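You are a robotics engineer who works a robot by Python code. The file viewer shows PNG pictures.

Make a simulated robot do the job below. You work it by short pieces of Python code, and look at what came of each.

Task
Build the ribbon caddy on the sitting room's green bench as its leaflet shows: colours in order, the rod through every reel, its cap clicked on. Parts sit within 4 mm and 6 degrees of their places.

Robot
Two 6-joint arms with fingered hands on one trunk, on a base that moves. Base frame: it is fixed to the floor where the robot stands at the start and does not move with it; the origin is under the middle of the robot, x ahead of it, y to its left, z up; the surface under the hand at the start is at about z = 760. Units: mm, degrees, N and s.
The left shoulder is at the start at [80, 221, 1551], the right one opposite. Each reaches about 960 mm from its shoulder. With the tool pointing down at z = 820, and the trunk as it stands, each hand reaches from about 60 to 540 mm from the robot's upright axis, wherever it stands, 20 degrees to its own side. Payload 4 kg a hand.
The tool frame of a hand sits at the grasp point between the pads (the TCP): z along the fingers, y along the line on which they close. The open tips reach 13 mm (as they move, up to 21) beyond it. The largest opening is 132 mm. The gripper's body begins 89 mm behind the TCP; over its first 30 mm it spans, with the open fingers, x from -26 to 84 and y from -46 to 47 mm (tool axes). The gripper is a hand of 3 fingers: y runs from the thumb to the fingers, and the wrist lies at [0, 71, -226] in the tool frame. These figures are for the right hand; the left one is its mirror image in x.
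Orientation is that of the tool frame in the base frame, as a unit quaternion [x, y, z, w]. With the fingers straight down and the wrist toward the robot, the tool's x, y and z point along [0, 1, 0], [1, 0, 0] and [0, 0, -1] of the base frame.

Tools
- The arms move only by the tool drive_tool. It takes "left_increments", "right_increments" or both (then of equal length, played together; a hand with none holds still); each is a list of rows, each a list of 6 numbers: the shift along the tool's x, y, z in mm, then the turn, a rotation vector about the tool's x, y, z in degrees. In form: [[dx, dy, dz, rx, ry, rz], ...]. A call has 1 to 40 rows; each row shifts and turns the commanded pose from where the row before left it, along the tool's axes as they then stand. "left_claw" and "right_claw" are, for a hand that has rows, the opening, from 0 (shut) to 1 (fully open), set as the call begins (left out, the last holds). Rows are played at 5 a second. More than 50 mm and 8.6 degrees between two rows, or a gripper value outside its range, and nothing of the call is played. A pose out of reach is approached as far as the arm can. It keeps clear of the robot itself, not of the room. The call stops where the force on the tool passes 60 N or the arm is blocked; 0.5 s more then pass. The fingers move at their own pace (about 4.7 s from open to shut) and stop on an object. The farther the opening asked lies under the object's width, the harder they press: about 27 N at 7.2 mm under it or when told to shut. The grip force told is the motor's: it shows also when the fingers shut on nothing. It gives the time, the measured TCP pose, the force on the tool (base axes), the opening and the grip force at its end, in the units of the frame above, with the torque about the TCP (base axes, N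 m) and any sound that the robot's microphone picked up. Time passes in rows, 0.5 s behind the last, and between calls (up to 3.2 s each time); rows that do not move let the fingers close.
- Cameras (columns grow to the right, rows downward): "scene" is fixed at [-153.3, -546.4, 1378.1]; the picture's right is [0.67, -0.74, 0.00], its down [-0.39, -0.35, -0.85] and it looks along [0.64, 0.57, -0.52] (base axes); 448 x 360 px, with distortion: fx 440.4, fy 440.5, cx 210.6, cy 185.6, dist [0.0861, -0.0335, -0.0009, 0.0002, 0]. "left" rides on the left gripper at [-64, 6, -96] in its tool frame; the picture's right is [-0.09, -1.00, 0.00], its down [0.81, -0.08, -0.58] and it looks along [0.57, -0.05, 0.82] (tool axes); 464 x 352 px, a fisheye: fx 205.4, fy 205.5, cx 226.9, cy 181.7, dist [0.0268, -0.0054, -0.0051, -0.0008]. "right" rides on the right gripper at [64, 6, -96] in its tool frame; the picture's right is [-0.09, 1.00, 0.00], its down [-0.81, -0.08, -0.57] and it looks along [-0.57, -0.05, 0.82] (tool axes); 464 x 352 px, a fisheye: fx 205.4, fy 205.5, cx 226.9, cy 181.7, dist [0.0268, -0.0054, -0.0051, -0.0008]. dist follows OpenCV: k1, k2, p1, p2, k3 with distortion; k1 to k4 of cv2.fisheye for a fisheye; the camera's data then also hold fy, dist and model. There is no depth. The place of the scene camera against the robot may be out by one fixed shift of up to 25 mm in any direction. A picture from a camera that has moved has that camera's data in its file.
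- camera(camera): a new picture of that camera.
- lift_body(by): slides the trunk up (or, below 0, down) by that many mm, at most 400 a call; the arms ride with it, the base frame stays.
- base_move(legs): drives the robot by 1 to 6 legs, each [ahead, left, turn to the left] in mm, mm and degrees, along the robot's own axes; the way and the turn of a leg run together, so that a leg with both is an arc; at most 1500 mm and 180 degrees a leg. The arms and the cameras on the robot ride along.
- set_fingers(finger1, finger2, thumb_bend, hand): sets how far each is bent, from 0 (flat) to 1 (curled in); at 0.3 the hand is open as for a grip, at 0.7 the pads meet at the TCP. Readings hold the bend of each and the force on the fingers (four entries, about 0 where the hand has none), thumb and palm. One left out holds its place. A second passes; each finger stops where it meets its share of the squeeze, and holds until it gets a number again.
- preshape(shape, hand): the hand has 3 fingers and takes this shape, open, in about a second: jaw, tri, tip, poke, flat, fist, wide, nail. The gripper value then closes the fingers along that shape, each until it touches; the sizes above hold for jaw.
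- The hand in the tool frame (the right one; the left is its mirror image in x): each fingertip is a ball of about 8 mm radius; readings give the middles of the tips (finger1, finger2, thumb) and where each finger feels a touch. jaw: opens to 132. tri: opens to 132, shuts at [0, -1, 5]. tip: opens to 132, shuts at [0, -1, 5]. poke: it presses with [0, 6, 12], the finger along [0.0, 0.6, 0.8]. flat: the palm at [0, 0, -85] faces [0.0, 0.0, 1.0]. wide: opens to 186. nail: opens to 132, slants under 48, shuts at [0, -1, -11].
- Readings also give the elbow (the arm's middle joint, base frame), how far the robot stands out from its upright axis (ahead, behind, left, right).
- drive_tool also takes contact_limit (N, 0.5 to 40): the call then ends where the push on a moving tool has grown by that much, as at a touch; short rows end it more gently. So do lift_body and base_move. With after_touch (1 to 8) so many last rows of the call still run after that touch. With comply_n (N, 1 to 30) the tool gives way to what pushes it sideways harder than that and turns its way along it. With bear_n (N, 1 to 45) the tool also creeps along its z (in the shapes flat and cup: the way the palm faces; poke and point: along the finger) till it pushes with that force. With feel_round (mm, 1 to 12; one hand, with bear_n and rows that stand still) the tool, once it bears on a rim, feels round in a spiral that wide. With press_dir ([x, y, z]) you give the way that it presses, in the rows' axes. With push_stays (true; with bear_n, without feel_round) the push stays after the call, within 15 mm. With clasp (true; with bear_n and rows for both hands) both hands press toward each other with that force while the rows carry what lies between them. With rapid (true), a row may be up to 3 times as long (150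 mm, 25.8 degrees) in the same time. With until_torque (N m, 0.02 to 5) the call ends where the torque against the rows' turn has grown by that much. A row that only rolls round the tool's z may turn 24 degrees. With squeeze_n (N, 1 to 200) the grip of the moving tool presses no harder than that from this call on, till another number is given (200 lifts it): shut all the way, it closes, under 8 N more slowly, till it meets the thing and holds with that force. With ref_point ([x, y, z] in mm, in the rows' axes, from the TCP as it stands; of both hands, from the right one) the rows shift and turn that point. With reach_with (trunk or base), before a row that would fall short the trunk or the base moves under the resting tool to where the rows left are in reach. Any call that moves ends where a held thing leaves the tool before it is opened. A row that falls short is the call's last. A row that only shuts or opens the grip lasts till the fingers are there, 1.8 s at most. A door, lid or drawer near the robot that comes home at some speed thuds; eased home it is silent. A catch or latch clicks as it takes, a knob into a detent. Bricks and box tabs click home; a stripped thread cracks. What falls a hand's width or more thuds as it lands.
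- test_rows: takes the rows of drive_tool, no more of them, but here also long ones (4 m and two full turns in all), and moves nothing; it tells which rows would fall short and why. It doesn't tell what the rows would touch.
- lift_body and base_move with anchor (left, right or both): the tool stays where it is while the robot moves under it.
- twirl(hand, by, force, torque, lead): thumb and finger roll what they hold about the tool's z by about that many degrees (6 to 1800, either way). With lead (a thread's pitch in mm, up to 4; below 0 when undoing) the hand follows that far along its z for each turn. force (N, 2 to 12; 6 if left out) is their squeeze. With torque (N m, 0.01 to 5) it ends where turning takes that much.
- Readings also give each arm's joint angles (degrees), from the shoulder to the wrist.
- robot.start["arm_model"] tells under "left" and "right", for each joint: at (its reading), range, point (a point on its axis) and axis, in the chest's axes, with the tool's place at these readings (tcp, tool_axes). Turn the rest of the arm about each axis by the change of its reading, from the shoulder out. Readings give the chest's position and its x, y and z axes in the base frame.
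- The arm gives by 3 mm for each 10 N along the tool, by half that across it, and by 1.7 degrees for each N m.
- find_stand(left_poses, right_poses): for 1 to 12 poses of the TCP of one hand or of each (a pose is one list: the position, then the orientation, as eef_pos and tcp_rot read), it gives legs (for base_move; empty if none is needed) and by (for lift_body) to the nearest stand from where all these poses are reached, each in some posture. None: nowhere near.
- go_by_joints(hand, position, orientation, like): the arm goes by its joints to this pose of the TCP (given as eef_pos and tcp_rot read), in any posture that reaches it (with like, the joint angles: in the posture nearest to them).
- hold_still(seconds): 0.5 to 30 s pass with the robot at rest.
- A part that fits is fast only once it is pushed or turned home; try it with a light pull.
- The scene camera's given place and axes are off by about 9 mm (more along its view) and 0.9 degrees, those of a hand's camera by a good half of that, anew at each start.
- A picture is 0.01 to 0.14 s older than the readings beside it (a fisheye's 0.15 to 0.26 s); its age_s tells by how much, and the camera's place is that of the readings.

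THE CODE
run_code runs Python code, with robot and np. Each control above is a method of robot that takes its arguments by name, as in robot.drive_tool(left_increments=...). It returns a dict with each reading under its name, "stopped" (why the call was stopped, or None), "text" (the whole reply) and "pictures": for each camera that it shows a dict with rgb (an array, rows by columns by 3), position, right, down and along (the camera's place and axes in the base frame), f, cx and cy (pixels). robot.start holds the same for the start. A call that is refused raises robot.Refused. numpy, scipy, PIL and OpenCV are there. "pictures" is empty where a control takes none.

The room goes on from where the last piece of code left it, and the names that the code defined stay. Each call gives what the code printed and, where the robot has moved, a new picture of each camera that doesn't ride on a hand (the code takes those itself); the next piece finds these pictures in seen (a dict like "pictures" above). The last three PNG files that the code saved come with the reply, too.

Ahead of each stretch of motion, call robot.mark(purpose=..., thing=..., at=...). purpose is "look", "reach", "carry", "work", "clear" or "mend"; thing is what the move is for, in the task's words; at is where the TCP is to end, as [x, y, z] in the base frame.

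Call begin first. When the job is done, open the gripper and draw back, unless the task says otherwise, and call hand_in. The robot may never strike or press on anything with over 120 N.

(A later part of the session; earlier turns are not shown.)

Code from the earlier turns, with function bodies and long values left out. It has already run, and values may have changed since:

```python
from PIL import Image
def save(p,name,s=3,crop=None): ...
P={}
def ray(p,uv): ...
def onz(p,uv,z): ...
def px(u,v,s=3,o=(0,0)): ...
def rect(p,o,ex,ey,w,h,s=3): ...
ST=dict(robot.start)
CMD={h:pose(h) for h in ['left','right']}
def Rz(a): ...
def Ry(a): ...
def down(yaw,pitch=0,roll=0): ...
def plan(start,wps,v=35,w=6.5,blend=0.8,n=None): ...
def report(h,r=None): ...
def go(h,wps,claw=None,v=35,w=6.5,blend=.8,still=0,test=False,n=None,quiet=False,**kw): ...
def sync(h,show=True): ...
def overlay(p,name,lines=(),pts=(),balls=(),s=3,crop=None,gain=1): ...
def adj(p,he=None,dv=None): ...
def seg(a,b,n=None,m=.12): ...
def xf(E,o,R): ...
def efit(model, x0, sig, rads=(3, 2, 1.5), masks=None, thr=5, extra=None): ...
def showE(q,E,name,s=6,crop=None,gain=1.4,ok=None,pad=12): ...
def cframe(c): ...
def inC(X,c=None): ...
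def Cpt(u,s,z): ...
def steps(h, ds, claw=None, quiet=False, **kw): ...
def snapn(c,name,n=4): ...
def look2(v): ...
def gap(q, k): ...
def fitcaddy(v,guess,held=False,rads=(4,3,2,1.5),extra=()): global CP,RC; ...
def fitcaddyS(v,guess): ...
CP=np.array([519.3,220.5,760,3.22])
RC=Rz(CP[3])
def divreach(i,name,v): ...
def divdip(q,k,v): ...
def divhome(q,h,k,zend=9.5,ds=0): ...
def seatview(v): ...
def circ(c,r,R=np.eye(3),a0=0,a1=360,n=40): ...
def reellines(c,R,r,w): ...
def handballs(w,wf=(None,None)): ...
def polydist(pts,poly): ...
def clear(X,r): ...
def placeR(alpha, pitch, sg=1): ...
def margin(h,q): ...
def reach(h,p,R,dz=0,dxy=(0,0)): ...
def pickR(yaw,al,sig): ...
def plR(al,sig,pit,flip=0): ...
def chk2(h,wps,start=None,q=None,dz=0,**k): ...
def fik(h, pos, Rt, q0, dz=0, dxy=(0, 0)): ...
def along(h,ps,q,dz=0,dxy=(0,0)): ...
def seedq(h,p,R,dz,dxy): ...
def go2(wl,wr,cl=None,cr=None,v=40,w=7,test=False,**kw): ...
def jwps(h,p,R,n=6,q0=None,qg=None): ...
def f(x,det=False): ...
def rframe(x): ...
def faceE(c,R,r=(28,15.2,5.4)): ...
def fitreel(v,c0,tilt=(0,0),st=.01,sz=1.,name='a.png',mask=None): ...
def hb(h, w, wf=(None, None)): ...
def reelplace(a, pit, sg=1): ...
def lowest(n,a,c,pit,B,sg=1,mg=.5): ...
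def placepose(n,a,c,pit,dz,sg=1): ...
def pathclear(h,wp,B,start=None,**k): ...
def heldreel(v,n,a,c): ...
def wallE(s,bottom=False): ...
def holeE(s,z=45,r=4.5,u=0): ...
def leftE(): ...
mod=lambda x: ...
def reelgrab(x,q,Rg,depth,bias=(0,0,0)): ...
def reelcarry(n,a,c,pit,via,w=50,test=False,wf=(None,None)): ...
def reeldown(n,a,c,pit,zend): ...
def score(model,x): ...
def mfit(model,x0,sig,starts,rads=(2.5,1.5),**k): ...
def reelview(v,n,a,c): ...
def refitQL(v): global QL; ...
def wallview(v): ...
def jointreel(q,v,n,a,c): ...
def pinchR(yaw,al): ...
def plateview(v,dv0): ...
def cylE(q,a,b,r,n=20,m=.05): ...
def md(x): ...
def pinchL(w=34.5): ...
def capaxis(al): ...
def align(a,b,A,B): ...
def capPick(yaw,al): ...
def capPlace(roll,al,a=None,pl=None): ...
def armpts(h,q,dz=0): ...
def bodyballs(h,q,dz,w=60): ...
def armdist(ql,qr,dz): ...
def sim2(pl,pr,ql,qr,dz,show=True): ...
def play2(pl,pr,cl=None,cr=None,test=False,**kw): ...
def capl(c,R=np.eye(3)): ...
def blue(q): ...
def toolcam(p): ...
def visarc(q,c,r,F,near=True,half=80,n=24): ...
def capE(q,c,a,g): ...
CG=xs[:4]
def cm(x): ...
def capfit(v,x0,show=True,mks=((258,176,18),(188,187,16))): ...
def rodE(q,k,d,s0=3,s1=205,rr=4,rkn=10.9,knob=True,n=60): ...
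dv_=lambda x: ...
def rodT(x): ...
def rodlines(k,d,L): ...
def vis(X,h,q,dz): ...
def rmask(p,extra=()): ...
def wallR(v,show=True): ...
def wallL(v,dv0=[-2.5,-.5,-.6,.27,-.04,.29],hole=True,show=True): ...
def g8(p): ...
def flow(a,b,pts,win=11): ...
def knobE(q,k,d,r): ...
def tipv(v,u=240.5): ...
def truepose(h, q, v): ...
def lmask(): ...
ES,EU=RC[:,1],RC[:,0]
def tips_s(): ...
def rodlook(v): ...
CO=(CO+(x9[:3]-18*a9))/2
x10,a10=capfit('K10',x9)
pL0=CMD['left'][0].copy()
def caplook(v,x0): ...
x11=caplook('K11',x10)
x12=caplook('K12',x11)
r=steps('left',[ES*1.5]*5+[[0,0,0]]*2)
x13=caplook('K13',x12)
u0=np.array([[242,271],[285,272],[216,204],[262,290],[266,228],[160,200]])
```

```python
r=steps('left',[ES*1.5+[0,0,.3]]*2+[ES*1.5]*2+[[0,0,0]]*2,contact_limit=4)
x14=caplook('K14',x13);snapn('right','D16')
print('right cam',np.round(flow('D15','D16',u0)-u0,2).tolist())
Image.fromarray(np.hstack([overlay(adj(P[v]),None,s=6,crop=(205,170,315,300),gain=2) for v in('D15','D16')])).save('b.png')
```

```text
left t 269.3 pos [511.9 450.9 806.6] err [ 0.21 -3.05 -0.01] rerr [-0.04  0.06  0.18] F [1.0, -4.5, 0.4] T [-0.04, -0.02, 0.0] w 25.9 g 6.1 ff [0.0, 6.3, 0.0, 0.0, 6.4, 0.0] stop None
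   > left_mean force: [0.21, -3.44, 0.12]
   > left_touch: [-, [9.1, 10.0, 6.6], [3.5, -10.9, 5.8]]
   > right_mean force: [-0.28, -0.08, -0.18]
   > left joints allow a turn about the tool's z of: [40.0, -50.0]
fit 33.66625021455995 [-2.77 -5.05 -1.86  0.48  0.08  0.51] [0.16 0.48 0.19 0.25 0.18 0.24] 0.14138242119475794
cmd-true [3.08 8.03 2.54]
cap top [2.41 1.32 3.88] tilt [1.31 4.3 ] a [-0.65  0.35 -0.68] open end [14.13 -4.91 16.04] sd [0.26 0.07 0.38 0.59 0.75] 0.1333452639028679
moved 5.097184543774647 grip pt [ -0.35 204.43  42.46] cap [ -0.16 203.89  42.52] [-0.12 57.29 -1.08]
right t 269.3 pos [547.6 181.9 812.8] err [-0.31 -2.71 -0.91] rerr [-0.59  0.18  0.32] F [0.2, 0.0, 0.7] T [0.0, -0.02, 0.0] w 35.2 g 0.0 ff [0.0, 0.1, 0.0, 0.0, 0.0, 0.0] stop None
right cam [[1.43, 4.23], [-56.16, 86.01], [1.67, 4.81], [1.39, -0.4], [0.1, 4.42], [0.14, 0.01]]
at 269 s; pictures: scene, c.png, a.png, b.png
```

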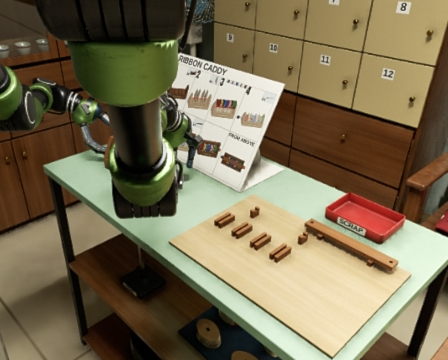

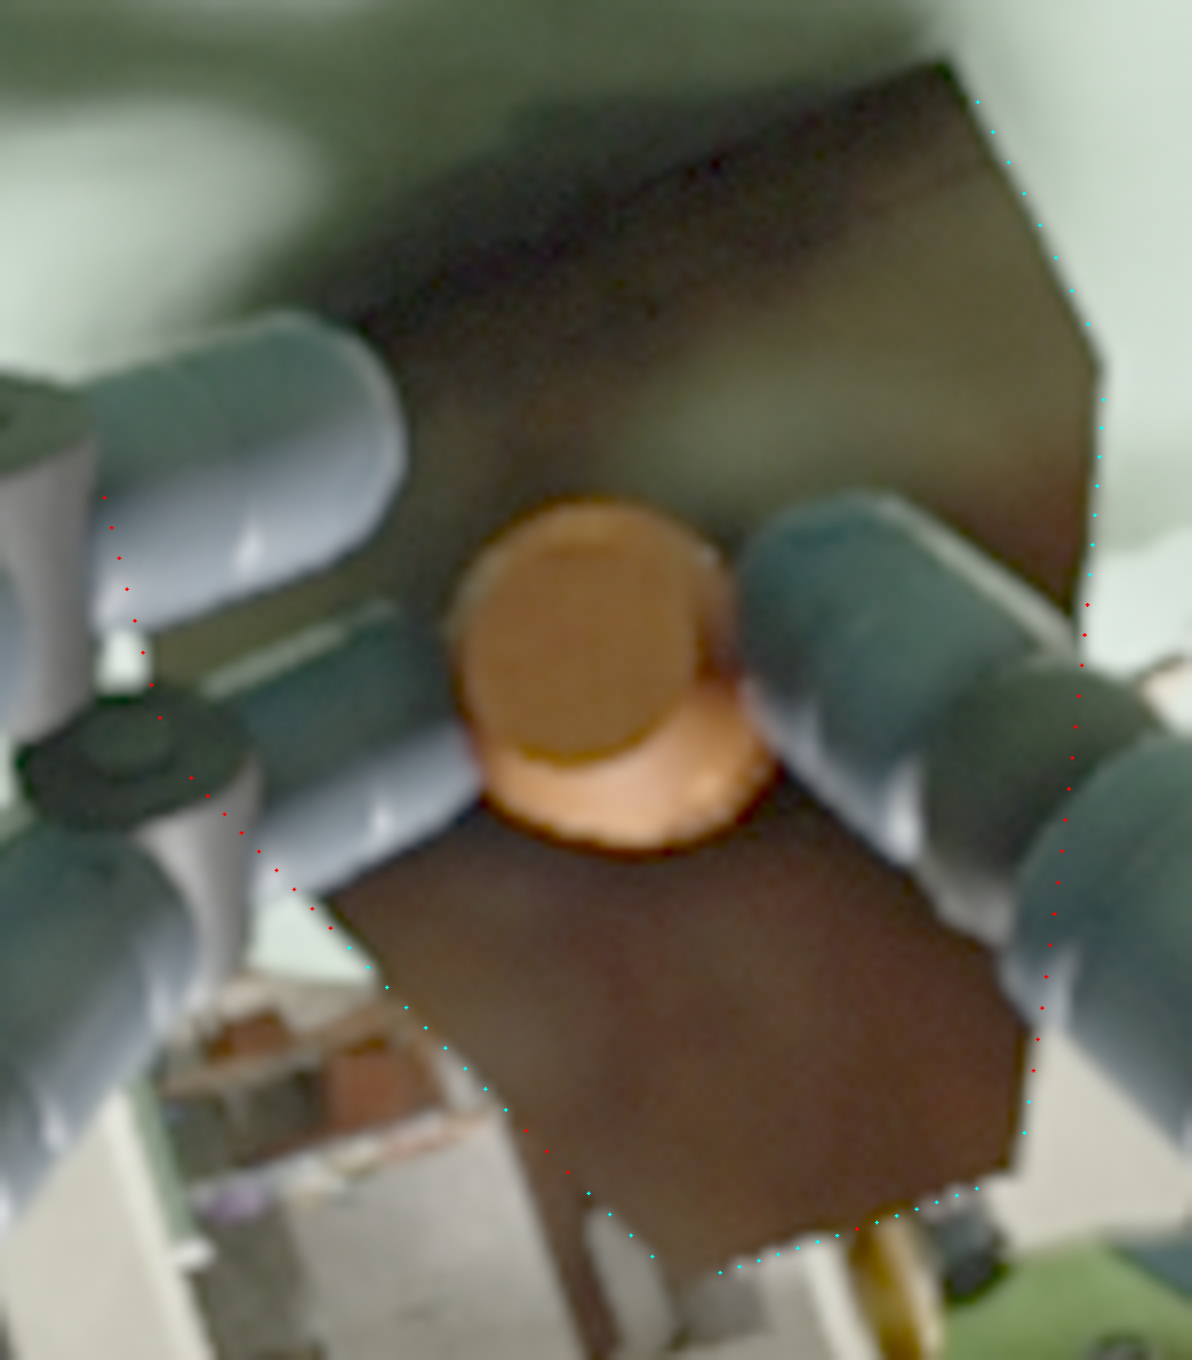

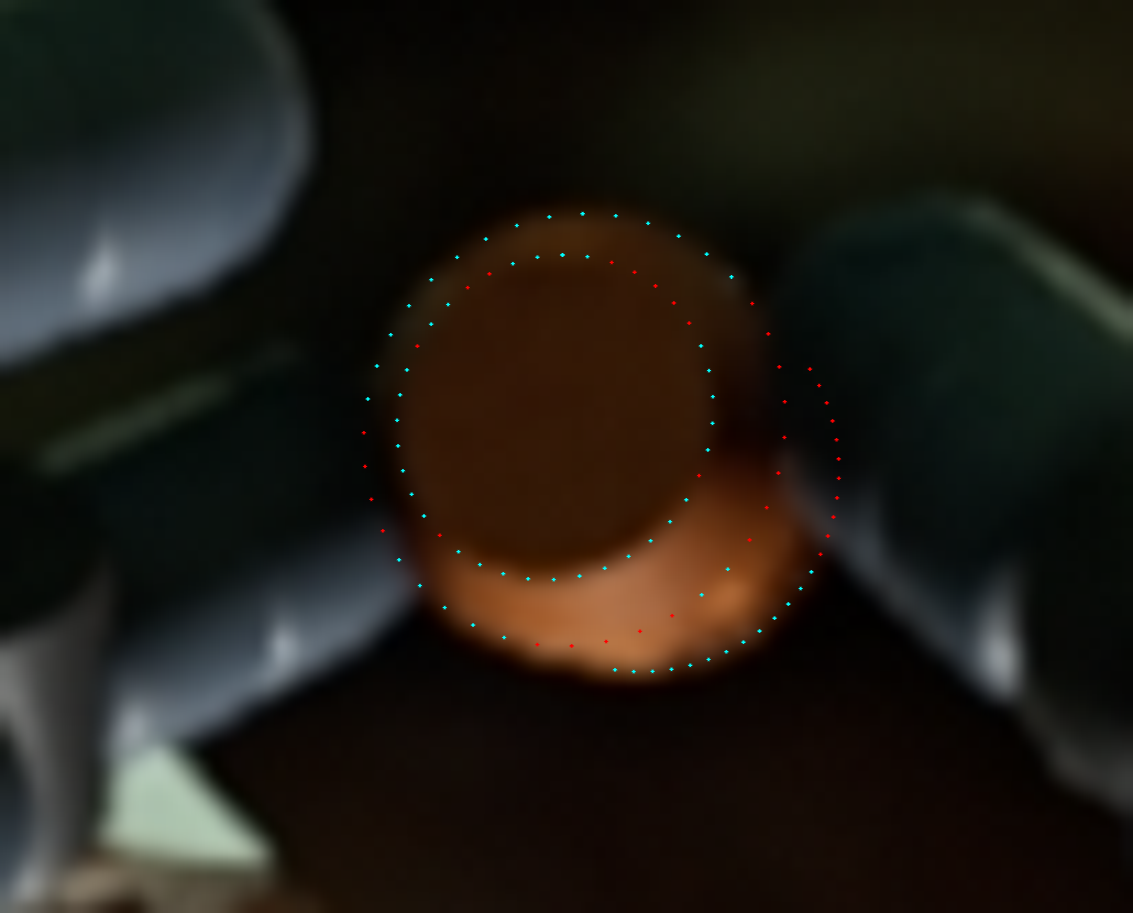

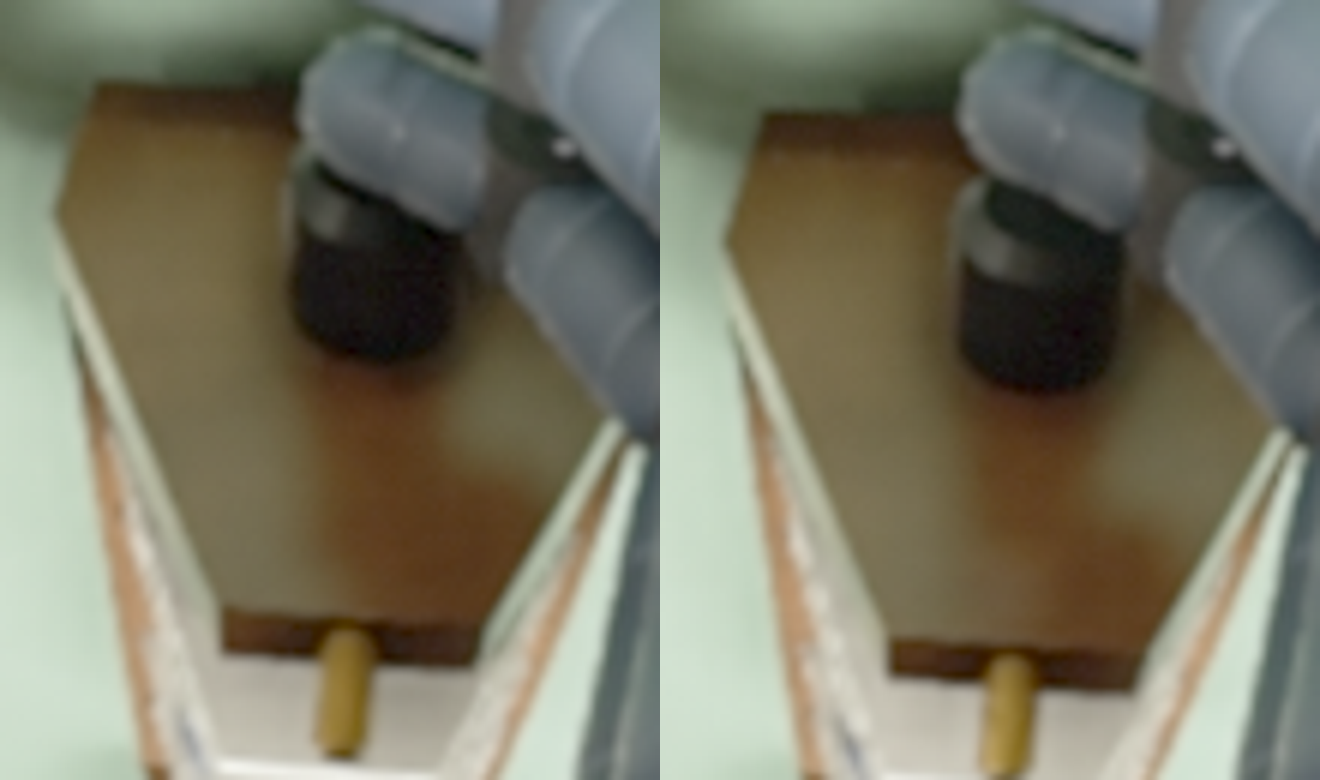

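```python
H1=np.array([598.3,-182.6,789]);H2=np.array([584.5,-369.1,789]);hc=(H1+H2)/2;hd=(H1-H2)/np.linalg.norm(H1-H2);hyaw=np.degrees(np.arctan2(-hd[0],hd[1]));print(hc,hyaw)
q0=np.array([0,10,0,95,0,-65,-175.])
for dz in(0,100):
  for roll in(-12,0,8,12):
    for pit in(-5,0,5):
      out=[]
      for offs in(0,20):
        Rg=down(180+hyaw,pit)@Ry(roll);q,e=fik('right',hc+hd*offs+[0,0,-1],Rg,q0,dz);q2_,e2=fik('right',hc+hd*offs+[0,20,50],Rg,q0,dz)
        Rp_=down(183.2,pit)@Ry(roll);q3_,e3=fik('right',Cpt(0,105+offs,97),Rp_,[-50,35,0,60,-25,-63,-125],0);out+=[round(q[6]),round(q2_[6]),'|',round(q3_[3]) if e3<1 else None,'   ']
      print(dz,roll,pit,*out)
for dz in(100,140,180,220):
    print(dz,[[round(float(seedq('right',hc+[0,0,z],down(hyaw,pit),dz,(0,0))[0])) for z in(0,40)] for pit in(0,5)])
for dz in(-100,-50,0,50):print(dz,[round(float(seedq('right',Cpt(0,s,z),down(183.2),dz,(0,0))[0])) for s in(85,105,125) for z in(97,130)])
```

```text
[ 591.4  -275.85  789.  ] -4.231868261609921
0 -12 -5 -189 -183 | 59     -186 -180 | 53    
0 -12 0 -187 -182 | 55     -184 -179 | 49    
0 -12 5 -185 -180 | 51     -182 -178 | 44    
0 0 -5 -183 -180 | 44     -180 -177 | 33    
0 0 0 -183 -180 | 38     -180 -177 | 24    
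0 0 5 -182 -180 | 31     -180 -177 | None    
0 8 -5 -179 -178 | 22     -176 -175 | None    
0 8 0 -180 -179 | None     -177 -176 | None    
0 8 5 -181 -180 | None     -178 -177 | None    
0 12 -5 -177 -177 | None     -174 -174 | None    
0 12 0 -179 -178 | None     -176 -176 | None    
0 12 5 -180 -179 | None     -177 -177 | None    
100 -12 -5 -197 -189 | 59     -193 -185 | 53    
100 -12 0 -193 -186 | 55     -190 -183 | 49    
100 -12 5 -191 -185 | 51     -188 -182 | 44    
100 0 -5 -184 -180 | 44     -180 -176 | 33    
100 0 0 -183 -180 | 38     -180 -177 | 24    
100 0 5 -183 -180 | 31     -180 -177 | None    
100 8 -5 -175 -174 | 22     -171 -170 | None    
100 8 0 -177 -175 | None     -173 -172 | None    
100 8 5 -178 -177 | None     -175 -174 | None    
100 12 -5 -170 -171 | None     -167 -168 | None    
100 12 0 -173 -173 | None     -170 -170 | None    
100 12 5 -175 -175 | None     -172 -172 | None    
100 [[-99, -1], [9, -1]]
140 [[-99, -99], [-99, 9]]
180 [[-99, -99], [-99, -99]]
220 [[-99, -99], [-99, -99]]
-100 [33, 30, 35, 32, 28, 31]
-50 [36, 35, 29, 33, 20, 25]
0 [27, 33, 19, 26, 4, 16]
50 [14, 24, -99, 14, -99, -99]
at 269 s; pictures: none, as the robot has not moved
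```

```python
for de in(14,16,18):
  for roll in(-5,0,5):
    Rg=down(180+hyaw-de)@Ry(roll);G=np.array([6,-.5,5]);out=[]
    for X in(hc-[0,0,5],hc+[0,0,15],hc+[-10,30,60]):
        q,e=fik('right',X-Rg@G,Rg,q0,0);out+=[round(q[6],1)]
    Rp_=down(183.2-de)@Ry(roll)
    for z in(92,120):
        q,e=fik('right',Cpt(0,106,z)-Rp_@G+[3,3,1],Rp_,[-50,35,0,60,-25,-63,-125],0);out+=[round(q[3]) if e<1 else None]
    print(de,roll,out)
Rg=down(180+hyaw-16.5);ph=hc-[0,0,5]-Rg@G
p,R=CMD['right'];wr=[(p-ES*30+[0,0,15],None),([570,-100,855],down(170,-5)),(ph+[-4,12,42],Rg)]
p,R=CMD['left'];wl=[(p+ES*28+[0,0,10],None,12),([505,478,885],down(183.2))]
pl=[CMD['left']]*4+plan(CMD['left'],wl,25,6);pr=plan(CMD['right'],wr,32,6)
sim2(pl,pr,ST['left_joint angles'],ST['right_joint angles'],0);play2(pl,pr,test=True)
go('right',wr+[(ph,Rg)],test=True);print(pathclear('left',wl,hb('left',60),start=(p+ES*8,R)))
```

```text
14 -5 [np.float64(-165.5), np.float64(-165.7), np.float64(-162.7), 34, 41]
14 0 [np.float64(-164.0), np.float64(-164.6), np.float64(-162.4), None, 26]
14 5 [np.float64(-162.6), np.float64(-163.6), np.float64(-162.2), None, None]
16 -5 [np.float64(-162.9), np.float64(-163.3), np.float64(-160.5), 32, 40]
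16 0 [np.float64(-161.5), np.float64(-162.2), np.float64(-160.3), None, 23]
16 5 [np.float64(-160.2), np.float64(-161.3), np.float64(-160.1), None, None]
18 -5 [np.float64(-160.3), np.float64(-160.8), np.float64(-158.3), 30, 38]
18 0 [np.float64(-159.0), np.float64(-159.9), np.float64(-158.1), None, 18]
18 5 [np.float64(-157.9), np.float64(-159.0), np.float64(-158.1), None, None]
18 err [0.23 0.1 ] margin [18.86 11.02] dist [197 211 231 253 277 302 316 318 319 320 321 322 322 322 322 322 322 322] j6 [-82.82 -62.24]
   [ 35.22  12.06   0.   105.74  19.99 -82.82 151.74] [   1.81   10.94    0.     97.61  -12.67  -70.65 -160.98]
18 every row is in reach
left fingertips at the last pose, as now bent (base frame): [[481.0, 488.0, 880.0], [491.0, 465.0, 878.0], [522.0, 479.0, 879.0]]
right fingertips at the last pose, as now bent (base frame): [[565.0, -263.0, 829.0], [573.0, -240.0, 829.0], [616.0, -269.0, 830.0]]
17 every row is in reach
right fingertips at the last pose, as now bent (base frame): [[569.0, -275.0, 788.0], [577.0, -253.0, 788.0], [621.0, -282.0, 789.0]]
(np.float64(22.162816024188675), np.float64(14.593802706723409))
at 269 s; pictures: scene
```

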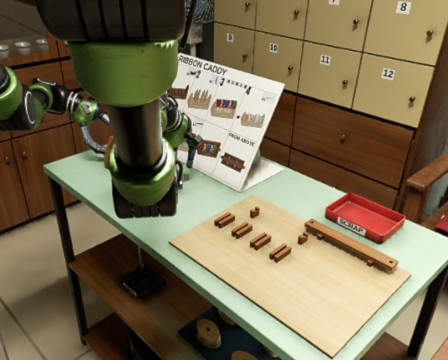

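```python
DE=13.5;Rg=down(180+hyaw-DE);G=np.array([5,-.5,5]);ph=hc-hd*18-[0,0,5]-Rg@G
p,R=CMD['right'];wr=[(p-ES*30+[0,0,15],None),([570,-100,855],down(172,-5)),(ph+[-2,4,40],Rg)]
go('right',wr+[(ph,Rg)],test=True);print(along('right',plan(CMD['right'],wr+[(ph,Rg)]),ST['right_joint angles']))
pl=[(CMD['left'][0]-ES*1.2,CMD['left'][1])]*4;pl+=plan(pl[-1],wl,25,6);pr=plan(CMD['right'],wr,32,6)
robot.mark(purpose='reach',thing='handle',at=[float(x) for x in ph])
r=play2(pl,pr,56/132,46/132)
snapn('right','H1',2);save(snapn('right','H1'),'a.png',3);save(snapn('left','KH1'),'b.png',3);save(snapn('scene','S273'),'c.png',3)
```

```text
17 every row is in reach
right fingertips at the last pose, as now bent (base frame): [[567.0, -295.0, 788.0], [574.0, -272.0, 787.0], [619.0, -299.0, 789.0]]
(array([   6.19,   10.43,    0.  ,   91.18,   -8.25,  -62.54, -167.24]), np.float64(4.675686418741634))
left t 273.5 pos [505.  478.3 885.1] err [0.  0.3 0.1] rerr [ 0.16  0.   -0.12] F [-0.2, -0.4, 0.9] T [0.02, 0.02, -0.01] w 56.1 g 0.0 ff [0.1, 0.1, 0.0, 0.0, 0.0, 0.0] stop None
right t 273.5 pos [ 593.1 -287.9  832.5] err [ 3.98 -3.01  3.5 ] rerr [-0.36  0.3   0.58] F [-0.1, -0.6, -0.2] T [0.01, 0.0, 0.0] w 46.5 g 0.1 ff [0.0, 0.1, 0.0, 0.1, 0.1, 0.1] stop None
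   > left joints allow a turn about the tool's z of: [60.0, -20.0]
   > right joints allow a turn about the tool's z of: [90.0, 0.0]
at 273 s; pictures: scene, a.png, b.png, c.png
```

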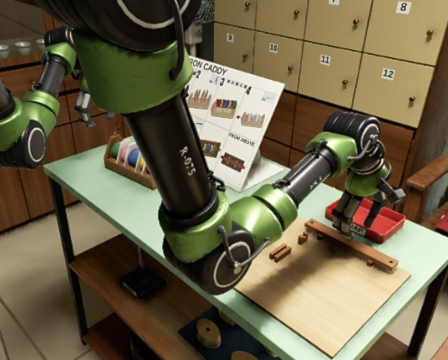

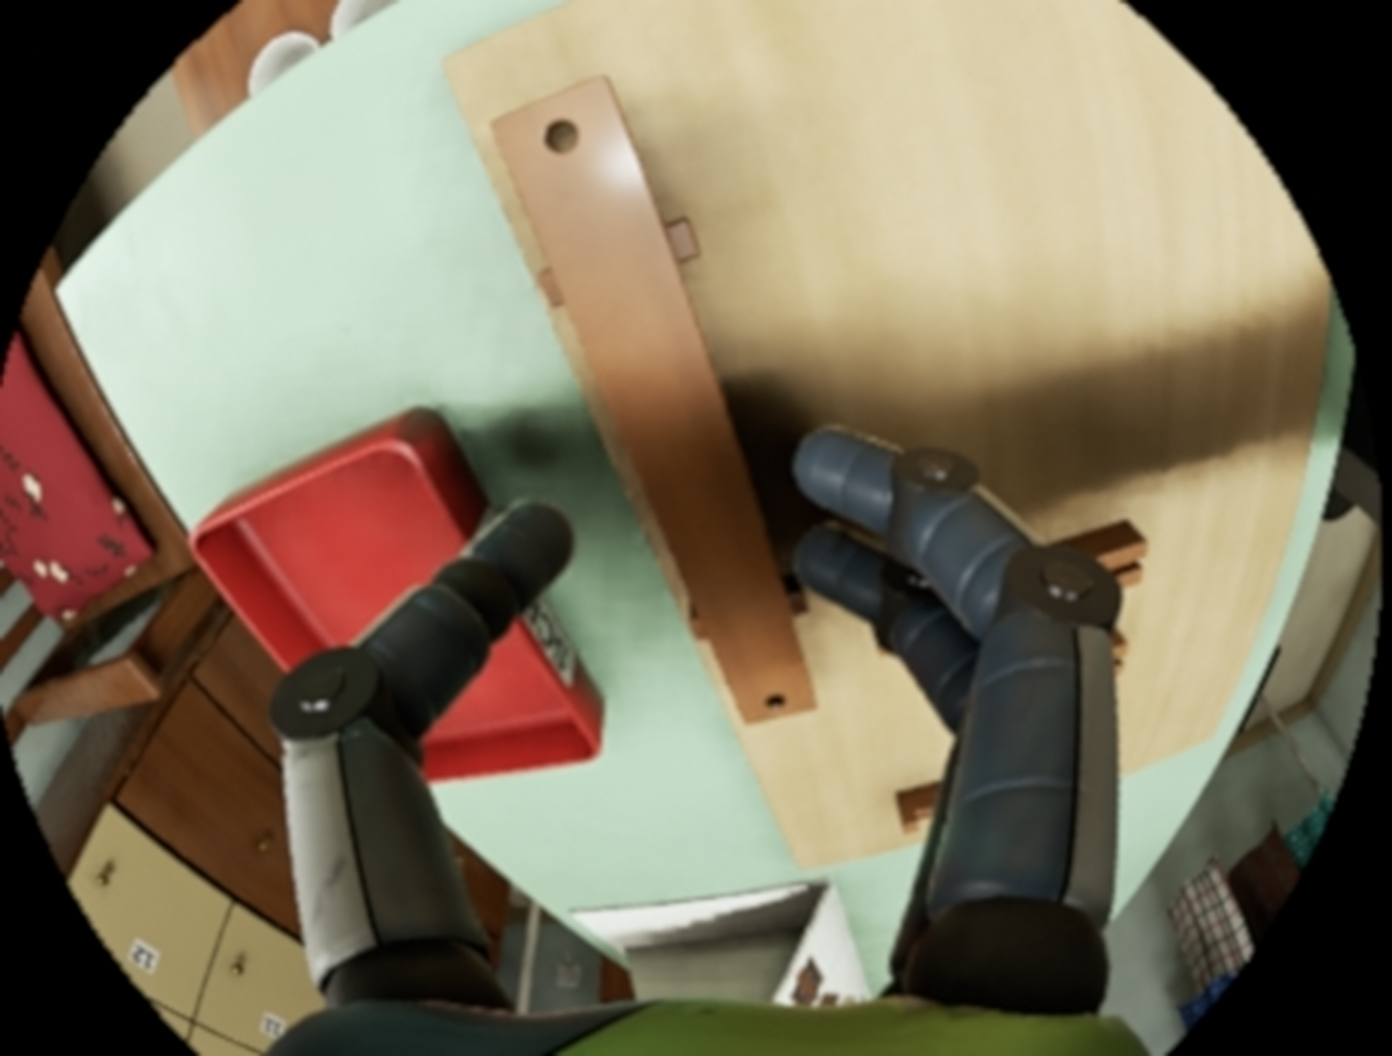

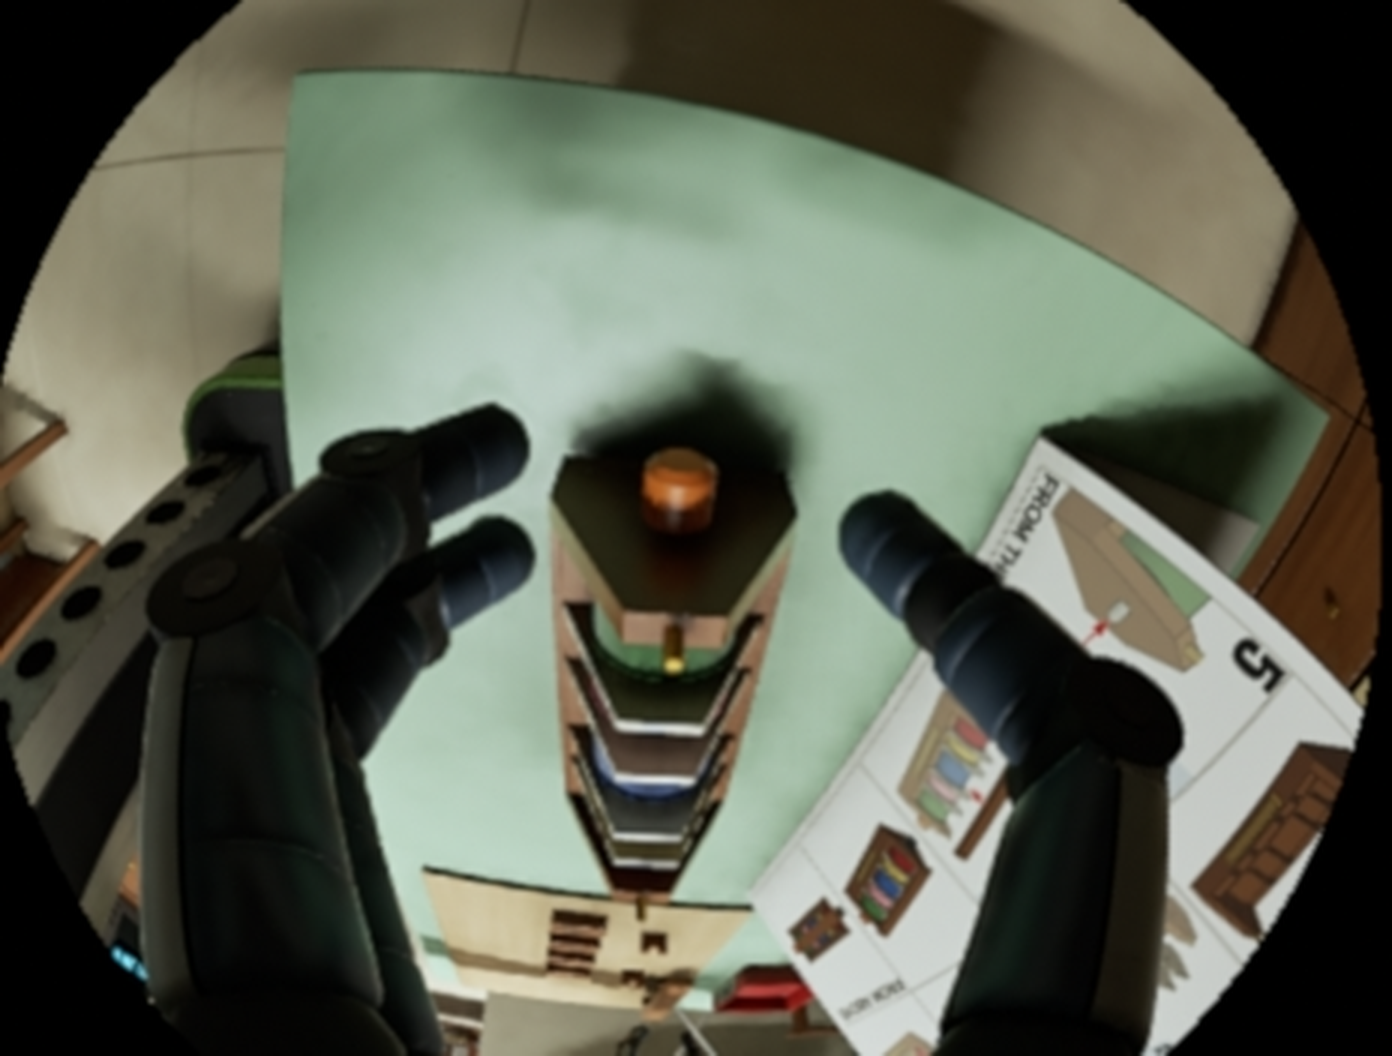

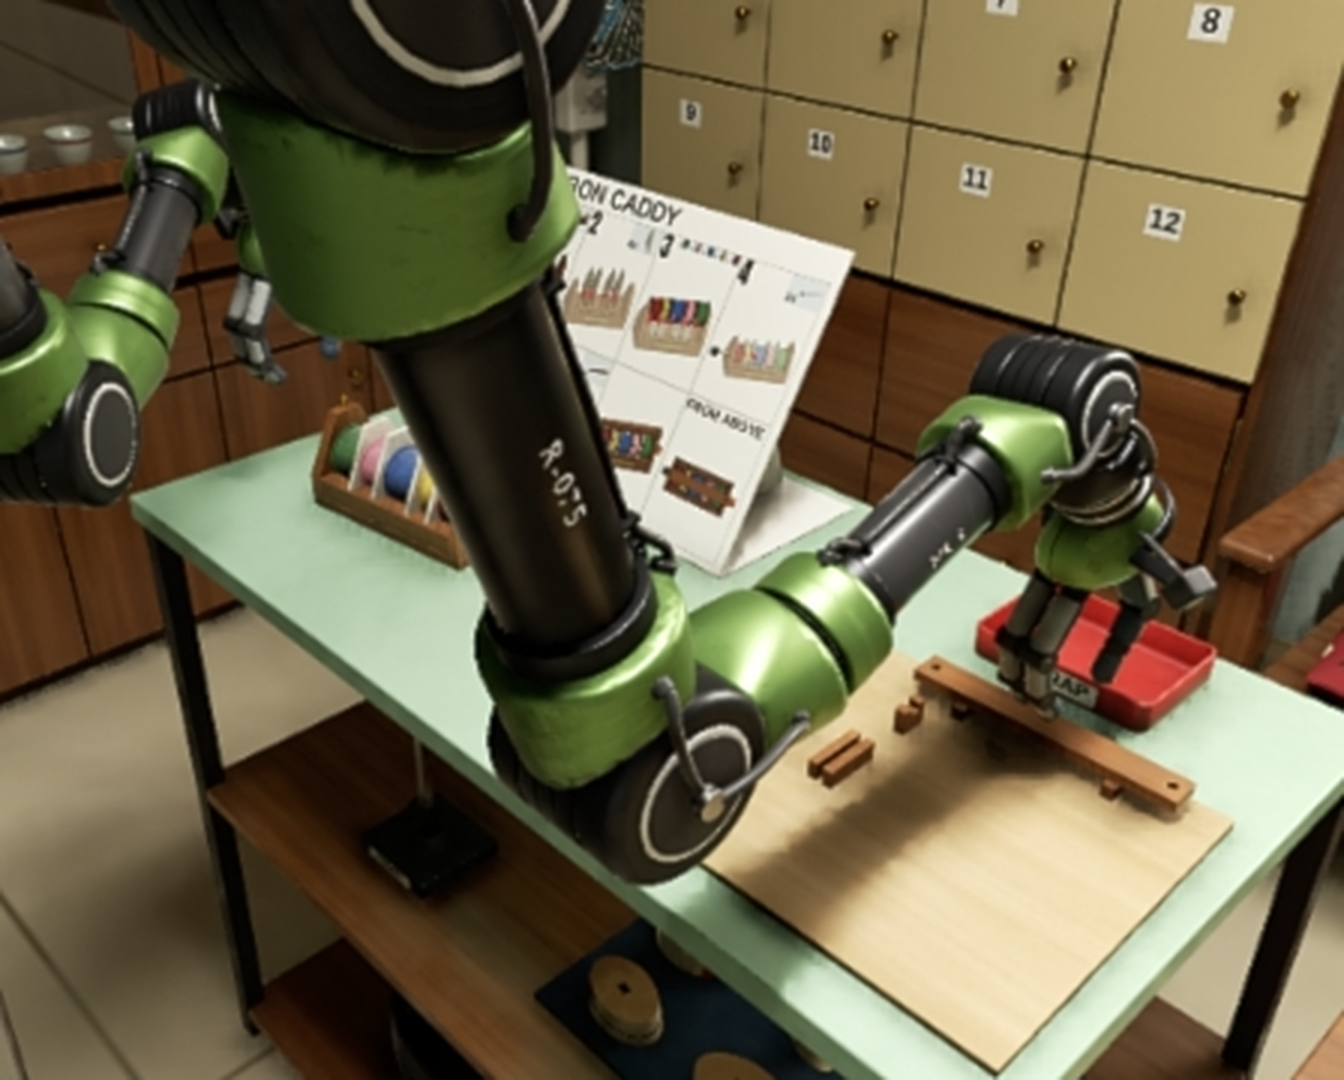

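```python
sync('right');sync('left');P['H1']['cmd']=CMD['right'];P['H1'].pop('tcp',None);P['KH1']['cmd']=CMD['left'];P['KH1'].pop('tcp',None)
qh=adj(P['H1'])
def barE(hl=103,hw=14,hs=93.5,hr=3.7):
    return np.r_[seg([hw,-hl,0],[hw,hl,0],60,.02),seg([-hw,-hl,0],[-hw,hl,0],60,.02),seg([-hw,hl,0],[hw,hl,0],12),seg([-hw,-hl,0],[hw,-hl,0],12),circ([0,hs,0],hr,n=20),circ([0,-hs,0],hr,n=20)]
A=onz(qh,px(775,701,3),789);B_=onz(qh,px(562,136,3),789);print(A,B_,np.linalg.norm(A-B_))
bm=lambda x:[(qh,xf(barE(x[4],x[5],93.5,x[6]),x[:3],Rz(x[3])))]
xb=efit(bm,np.r_[(A+B_)/2,-4,103,14,3.7],[3,3,5,2,3,2,1],rads=(3,2,1.5));print(xb,efit.sd,efit.res);showE(qh,bm(xb)[0][1],'a.png',s=5,gain=1)
# thickness from the earlier side view
qk=adj(P['K1']);Rb=Rz(xb[3]);ln=[[xb[:3]+Rb@[-xb[5],s,-z] for s in(-xb[4],xb[4])] for z in(0,10)]+[[xb[:3]+Rb@[xb[5],s,0] for s in(-xb[4],xb[4])]]
overlay(qk,'b.png',lines=ln,s=8,crop=(150,30,310,150))
ql=adj(P['KH1'],None,np.array([-2.7,-.5,-.6,.27,-.04,.29]))
def pegE(q,cp):
    o,R=cframe(cp);return np.concatenate([cylE(q,o+R@[0,s,88],o+R@[0,s,96],3,6) for s in(5.9,192.9)])
cm_=lambda x:[(ql,np.r_[xf(leftE(),*cframe(x)),pegE(ql,x)])]
CP2=mfit(cm_,np.array(CP)+[0,6,0,0],[3,4,.5,1],[[0,0],[1,1],[-1,-1],[0,2],[0,-2]]);print(CP2-CP)
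o,R=cframe(CP2);Ec=lambda y:capE(ql,o+R@[y[0],y[1],y[2]],R[:,1],CG)
yc=efit(lambda y:[(ql,Ec(y))],[0,220,43.3],[1,3,.5],rads=(2,1.5,1));print('cap top',yc,efit.sd)
showE(ql,np.r_[cm_(CP2)[0][1],Ec(yc)],'c.png',s=7,gain=2)
```

```text
sync [-0.72  0.69  0.08] [-0.05 -0.21 -0.18] rms 0.25401255627859054
sync [-0.12 -0.55  0.11] [-0.17 -0.03  0.14] rms 0.228033001700389
[ 600.67 -184.14  789.  ] [ 587.51 -368.68  789.  ] 185.00347821423847
[ 594.54 -275.69  786.98   -3.8   103.94   14.04    3.56] [0.06 0.13 0.26 0.04 0.19 0.05 0.1 ] 0.24141013699101674
fit 160.15240944562612 [518.17 227.81 759.57   2.97] [0.22 0.24 0.22 0.07] 0.19888988637267355
[-1.13  7.31 -0.43 -0.25]
cap top [ -0.04 221.7   43.15] [0.15 0.34 0.48]
at 273 s; pictures: scene, a.png, b.png, c.png
```

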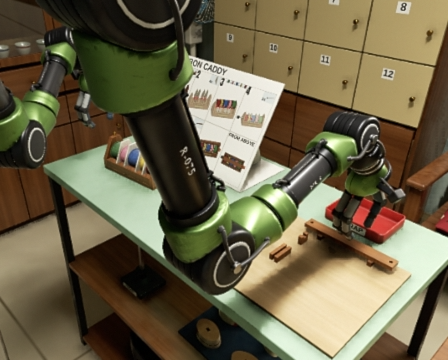

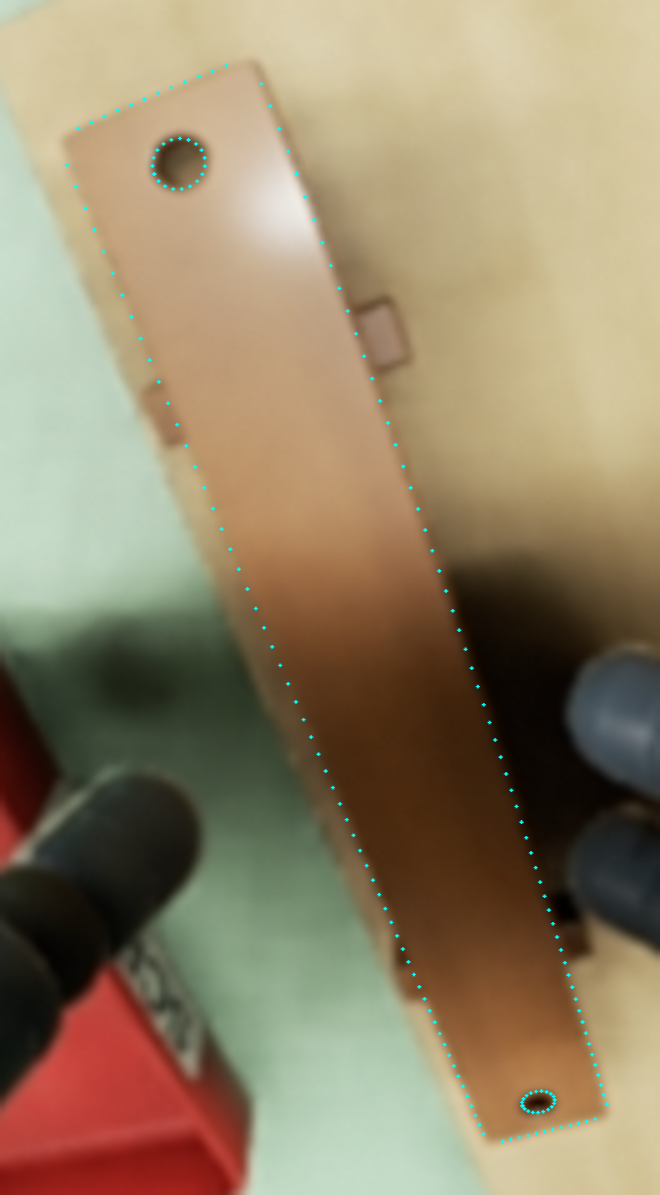

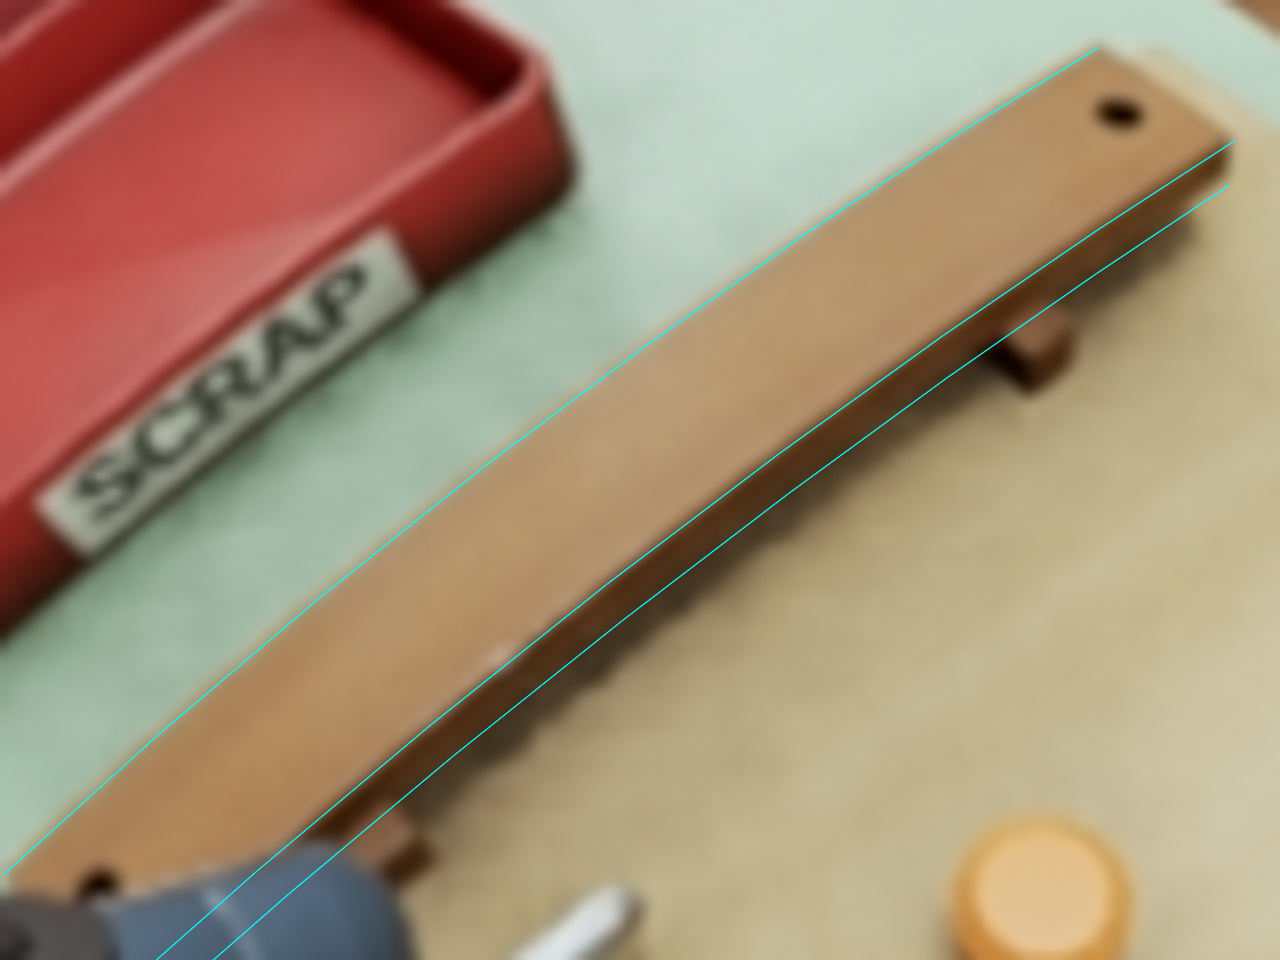

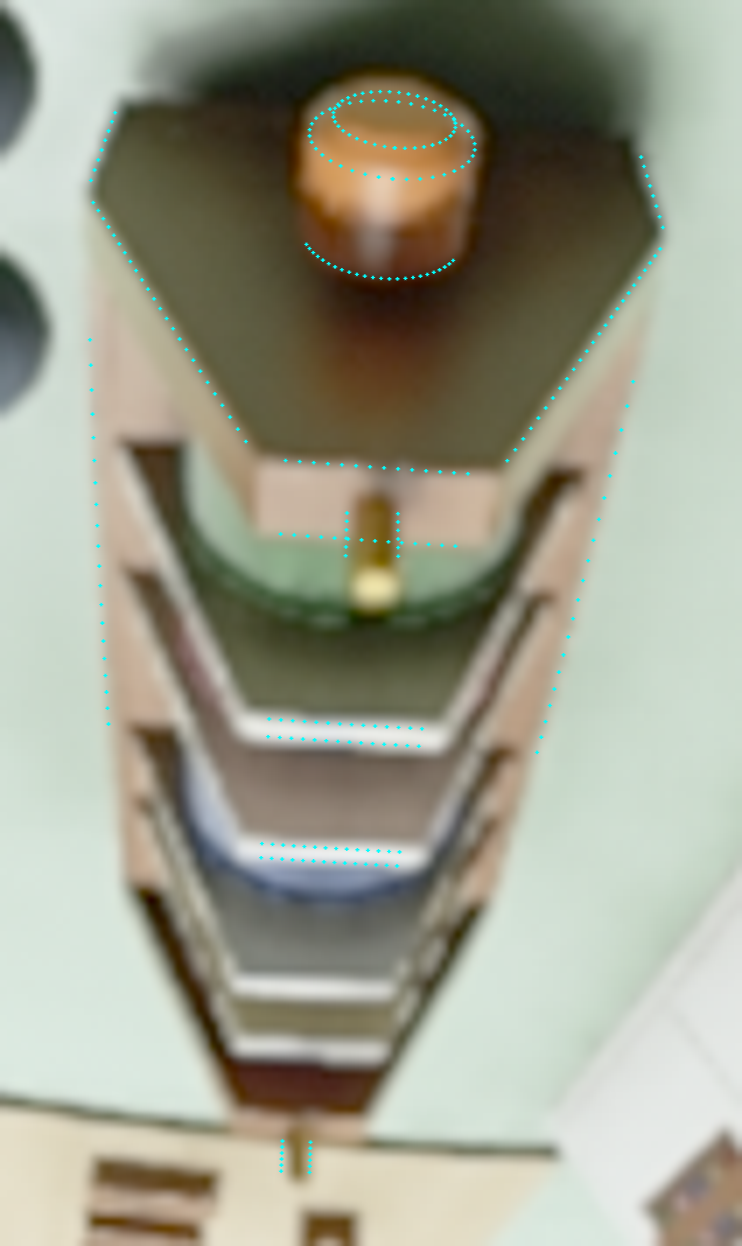

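```python
ims=[]
for v,(ua,ub) in (('D12',((92,0),(163,323))),('D11',((183,335),(268,560))),('D5',((401,425),(437,590)))):
    q=adj(P[v]);sc=3 if v=='D5' else 2.5
    b0=np.array([655,45,760.]);e1=np.array([622-655,410,0.]);e1/=np.linalg.norm(e1);e2=np.array([135,11,265.]);n_=np.cross(e1,e2);n_/=np.linalg.norm(n_)
    def hit(u):
        d=ray(q,u);return q['position']+d*((b0-q['position'])@n_)/(d@n_)
    A,B_=hit(px(*ua,sc)),hit(px(*ub,sc));ex=(A-B_)/np.linalg.norm(A-B_);ey=np.cross(n_,ex);L_=np.linalg.norm(A-B_);print(L_)
    ims.append(rect(q,(A+B_)/2-ex*60-ey*21,ex,ey,120,42,11))
Image.fromarray(np.clip(255*(np.vstack(ims)/255.)**.6,0,255).astype('uint8')).save('a.png')
```

```text
113.40458280689472
91.73438157669678
82.95277717103212
at 273 s; pictures: a.png
```

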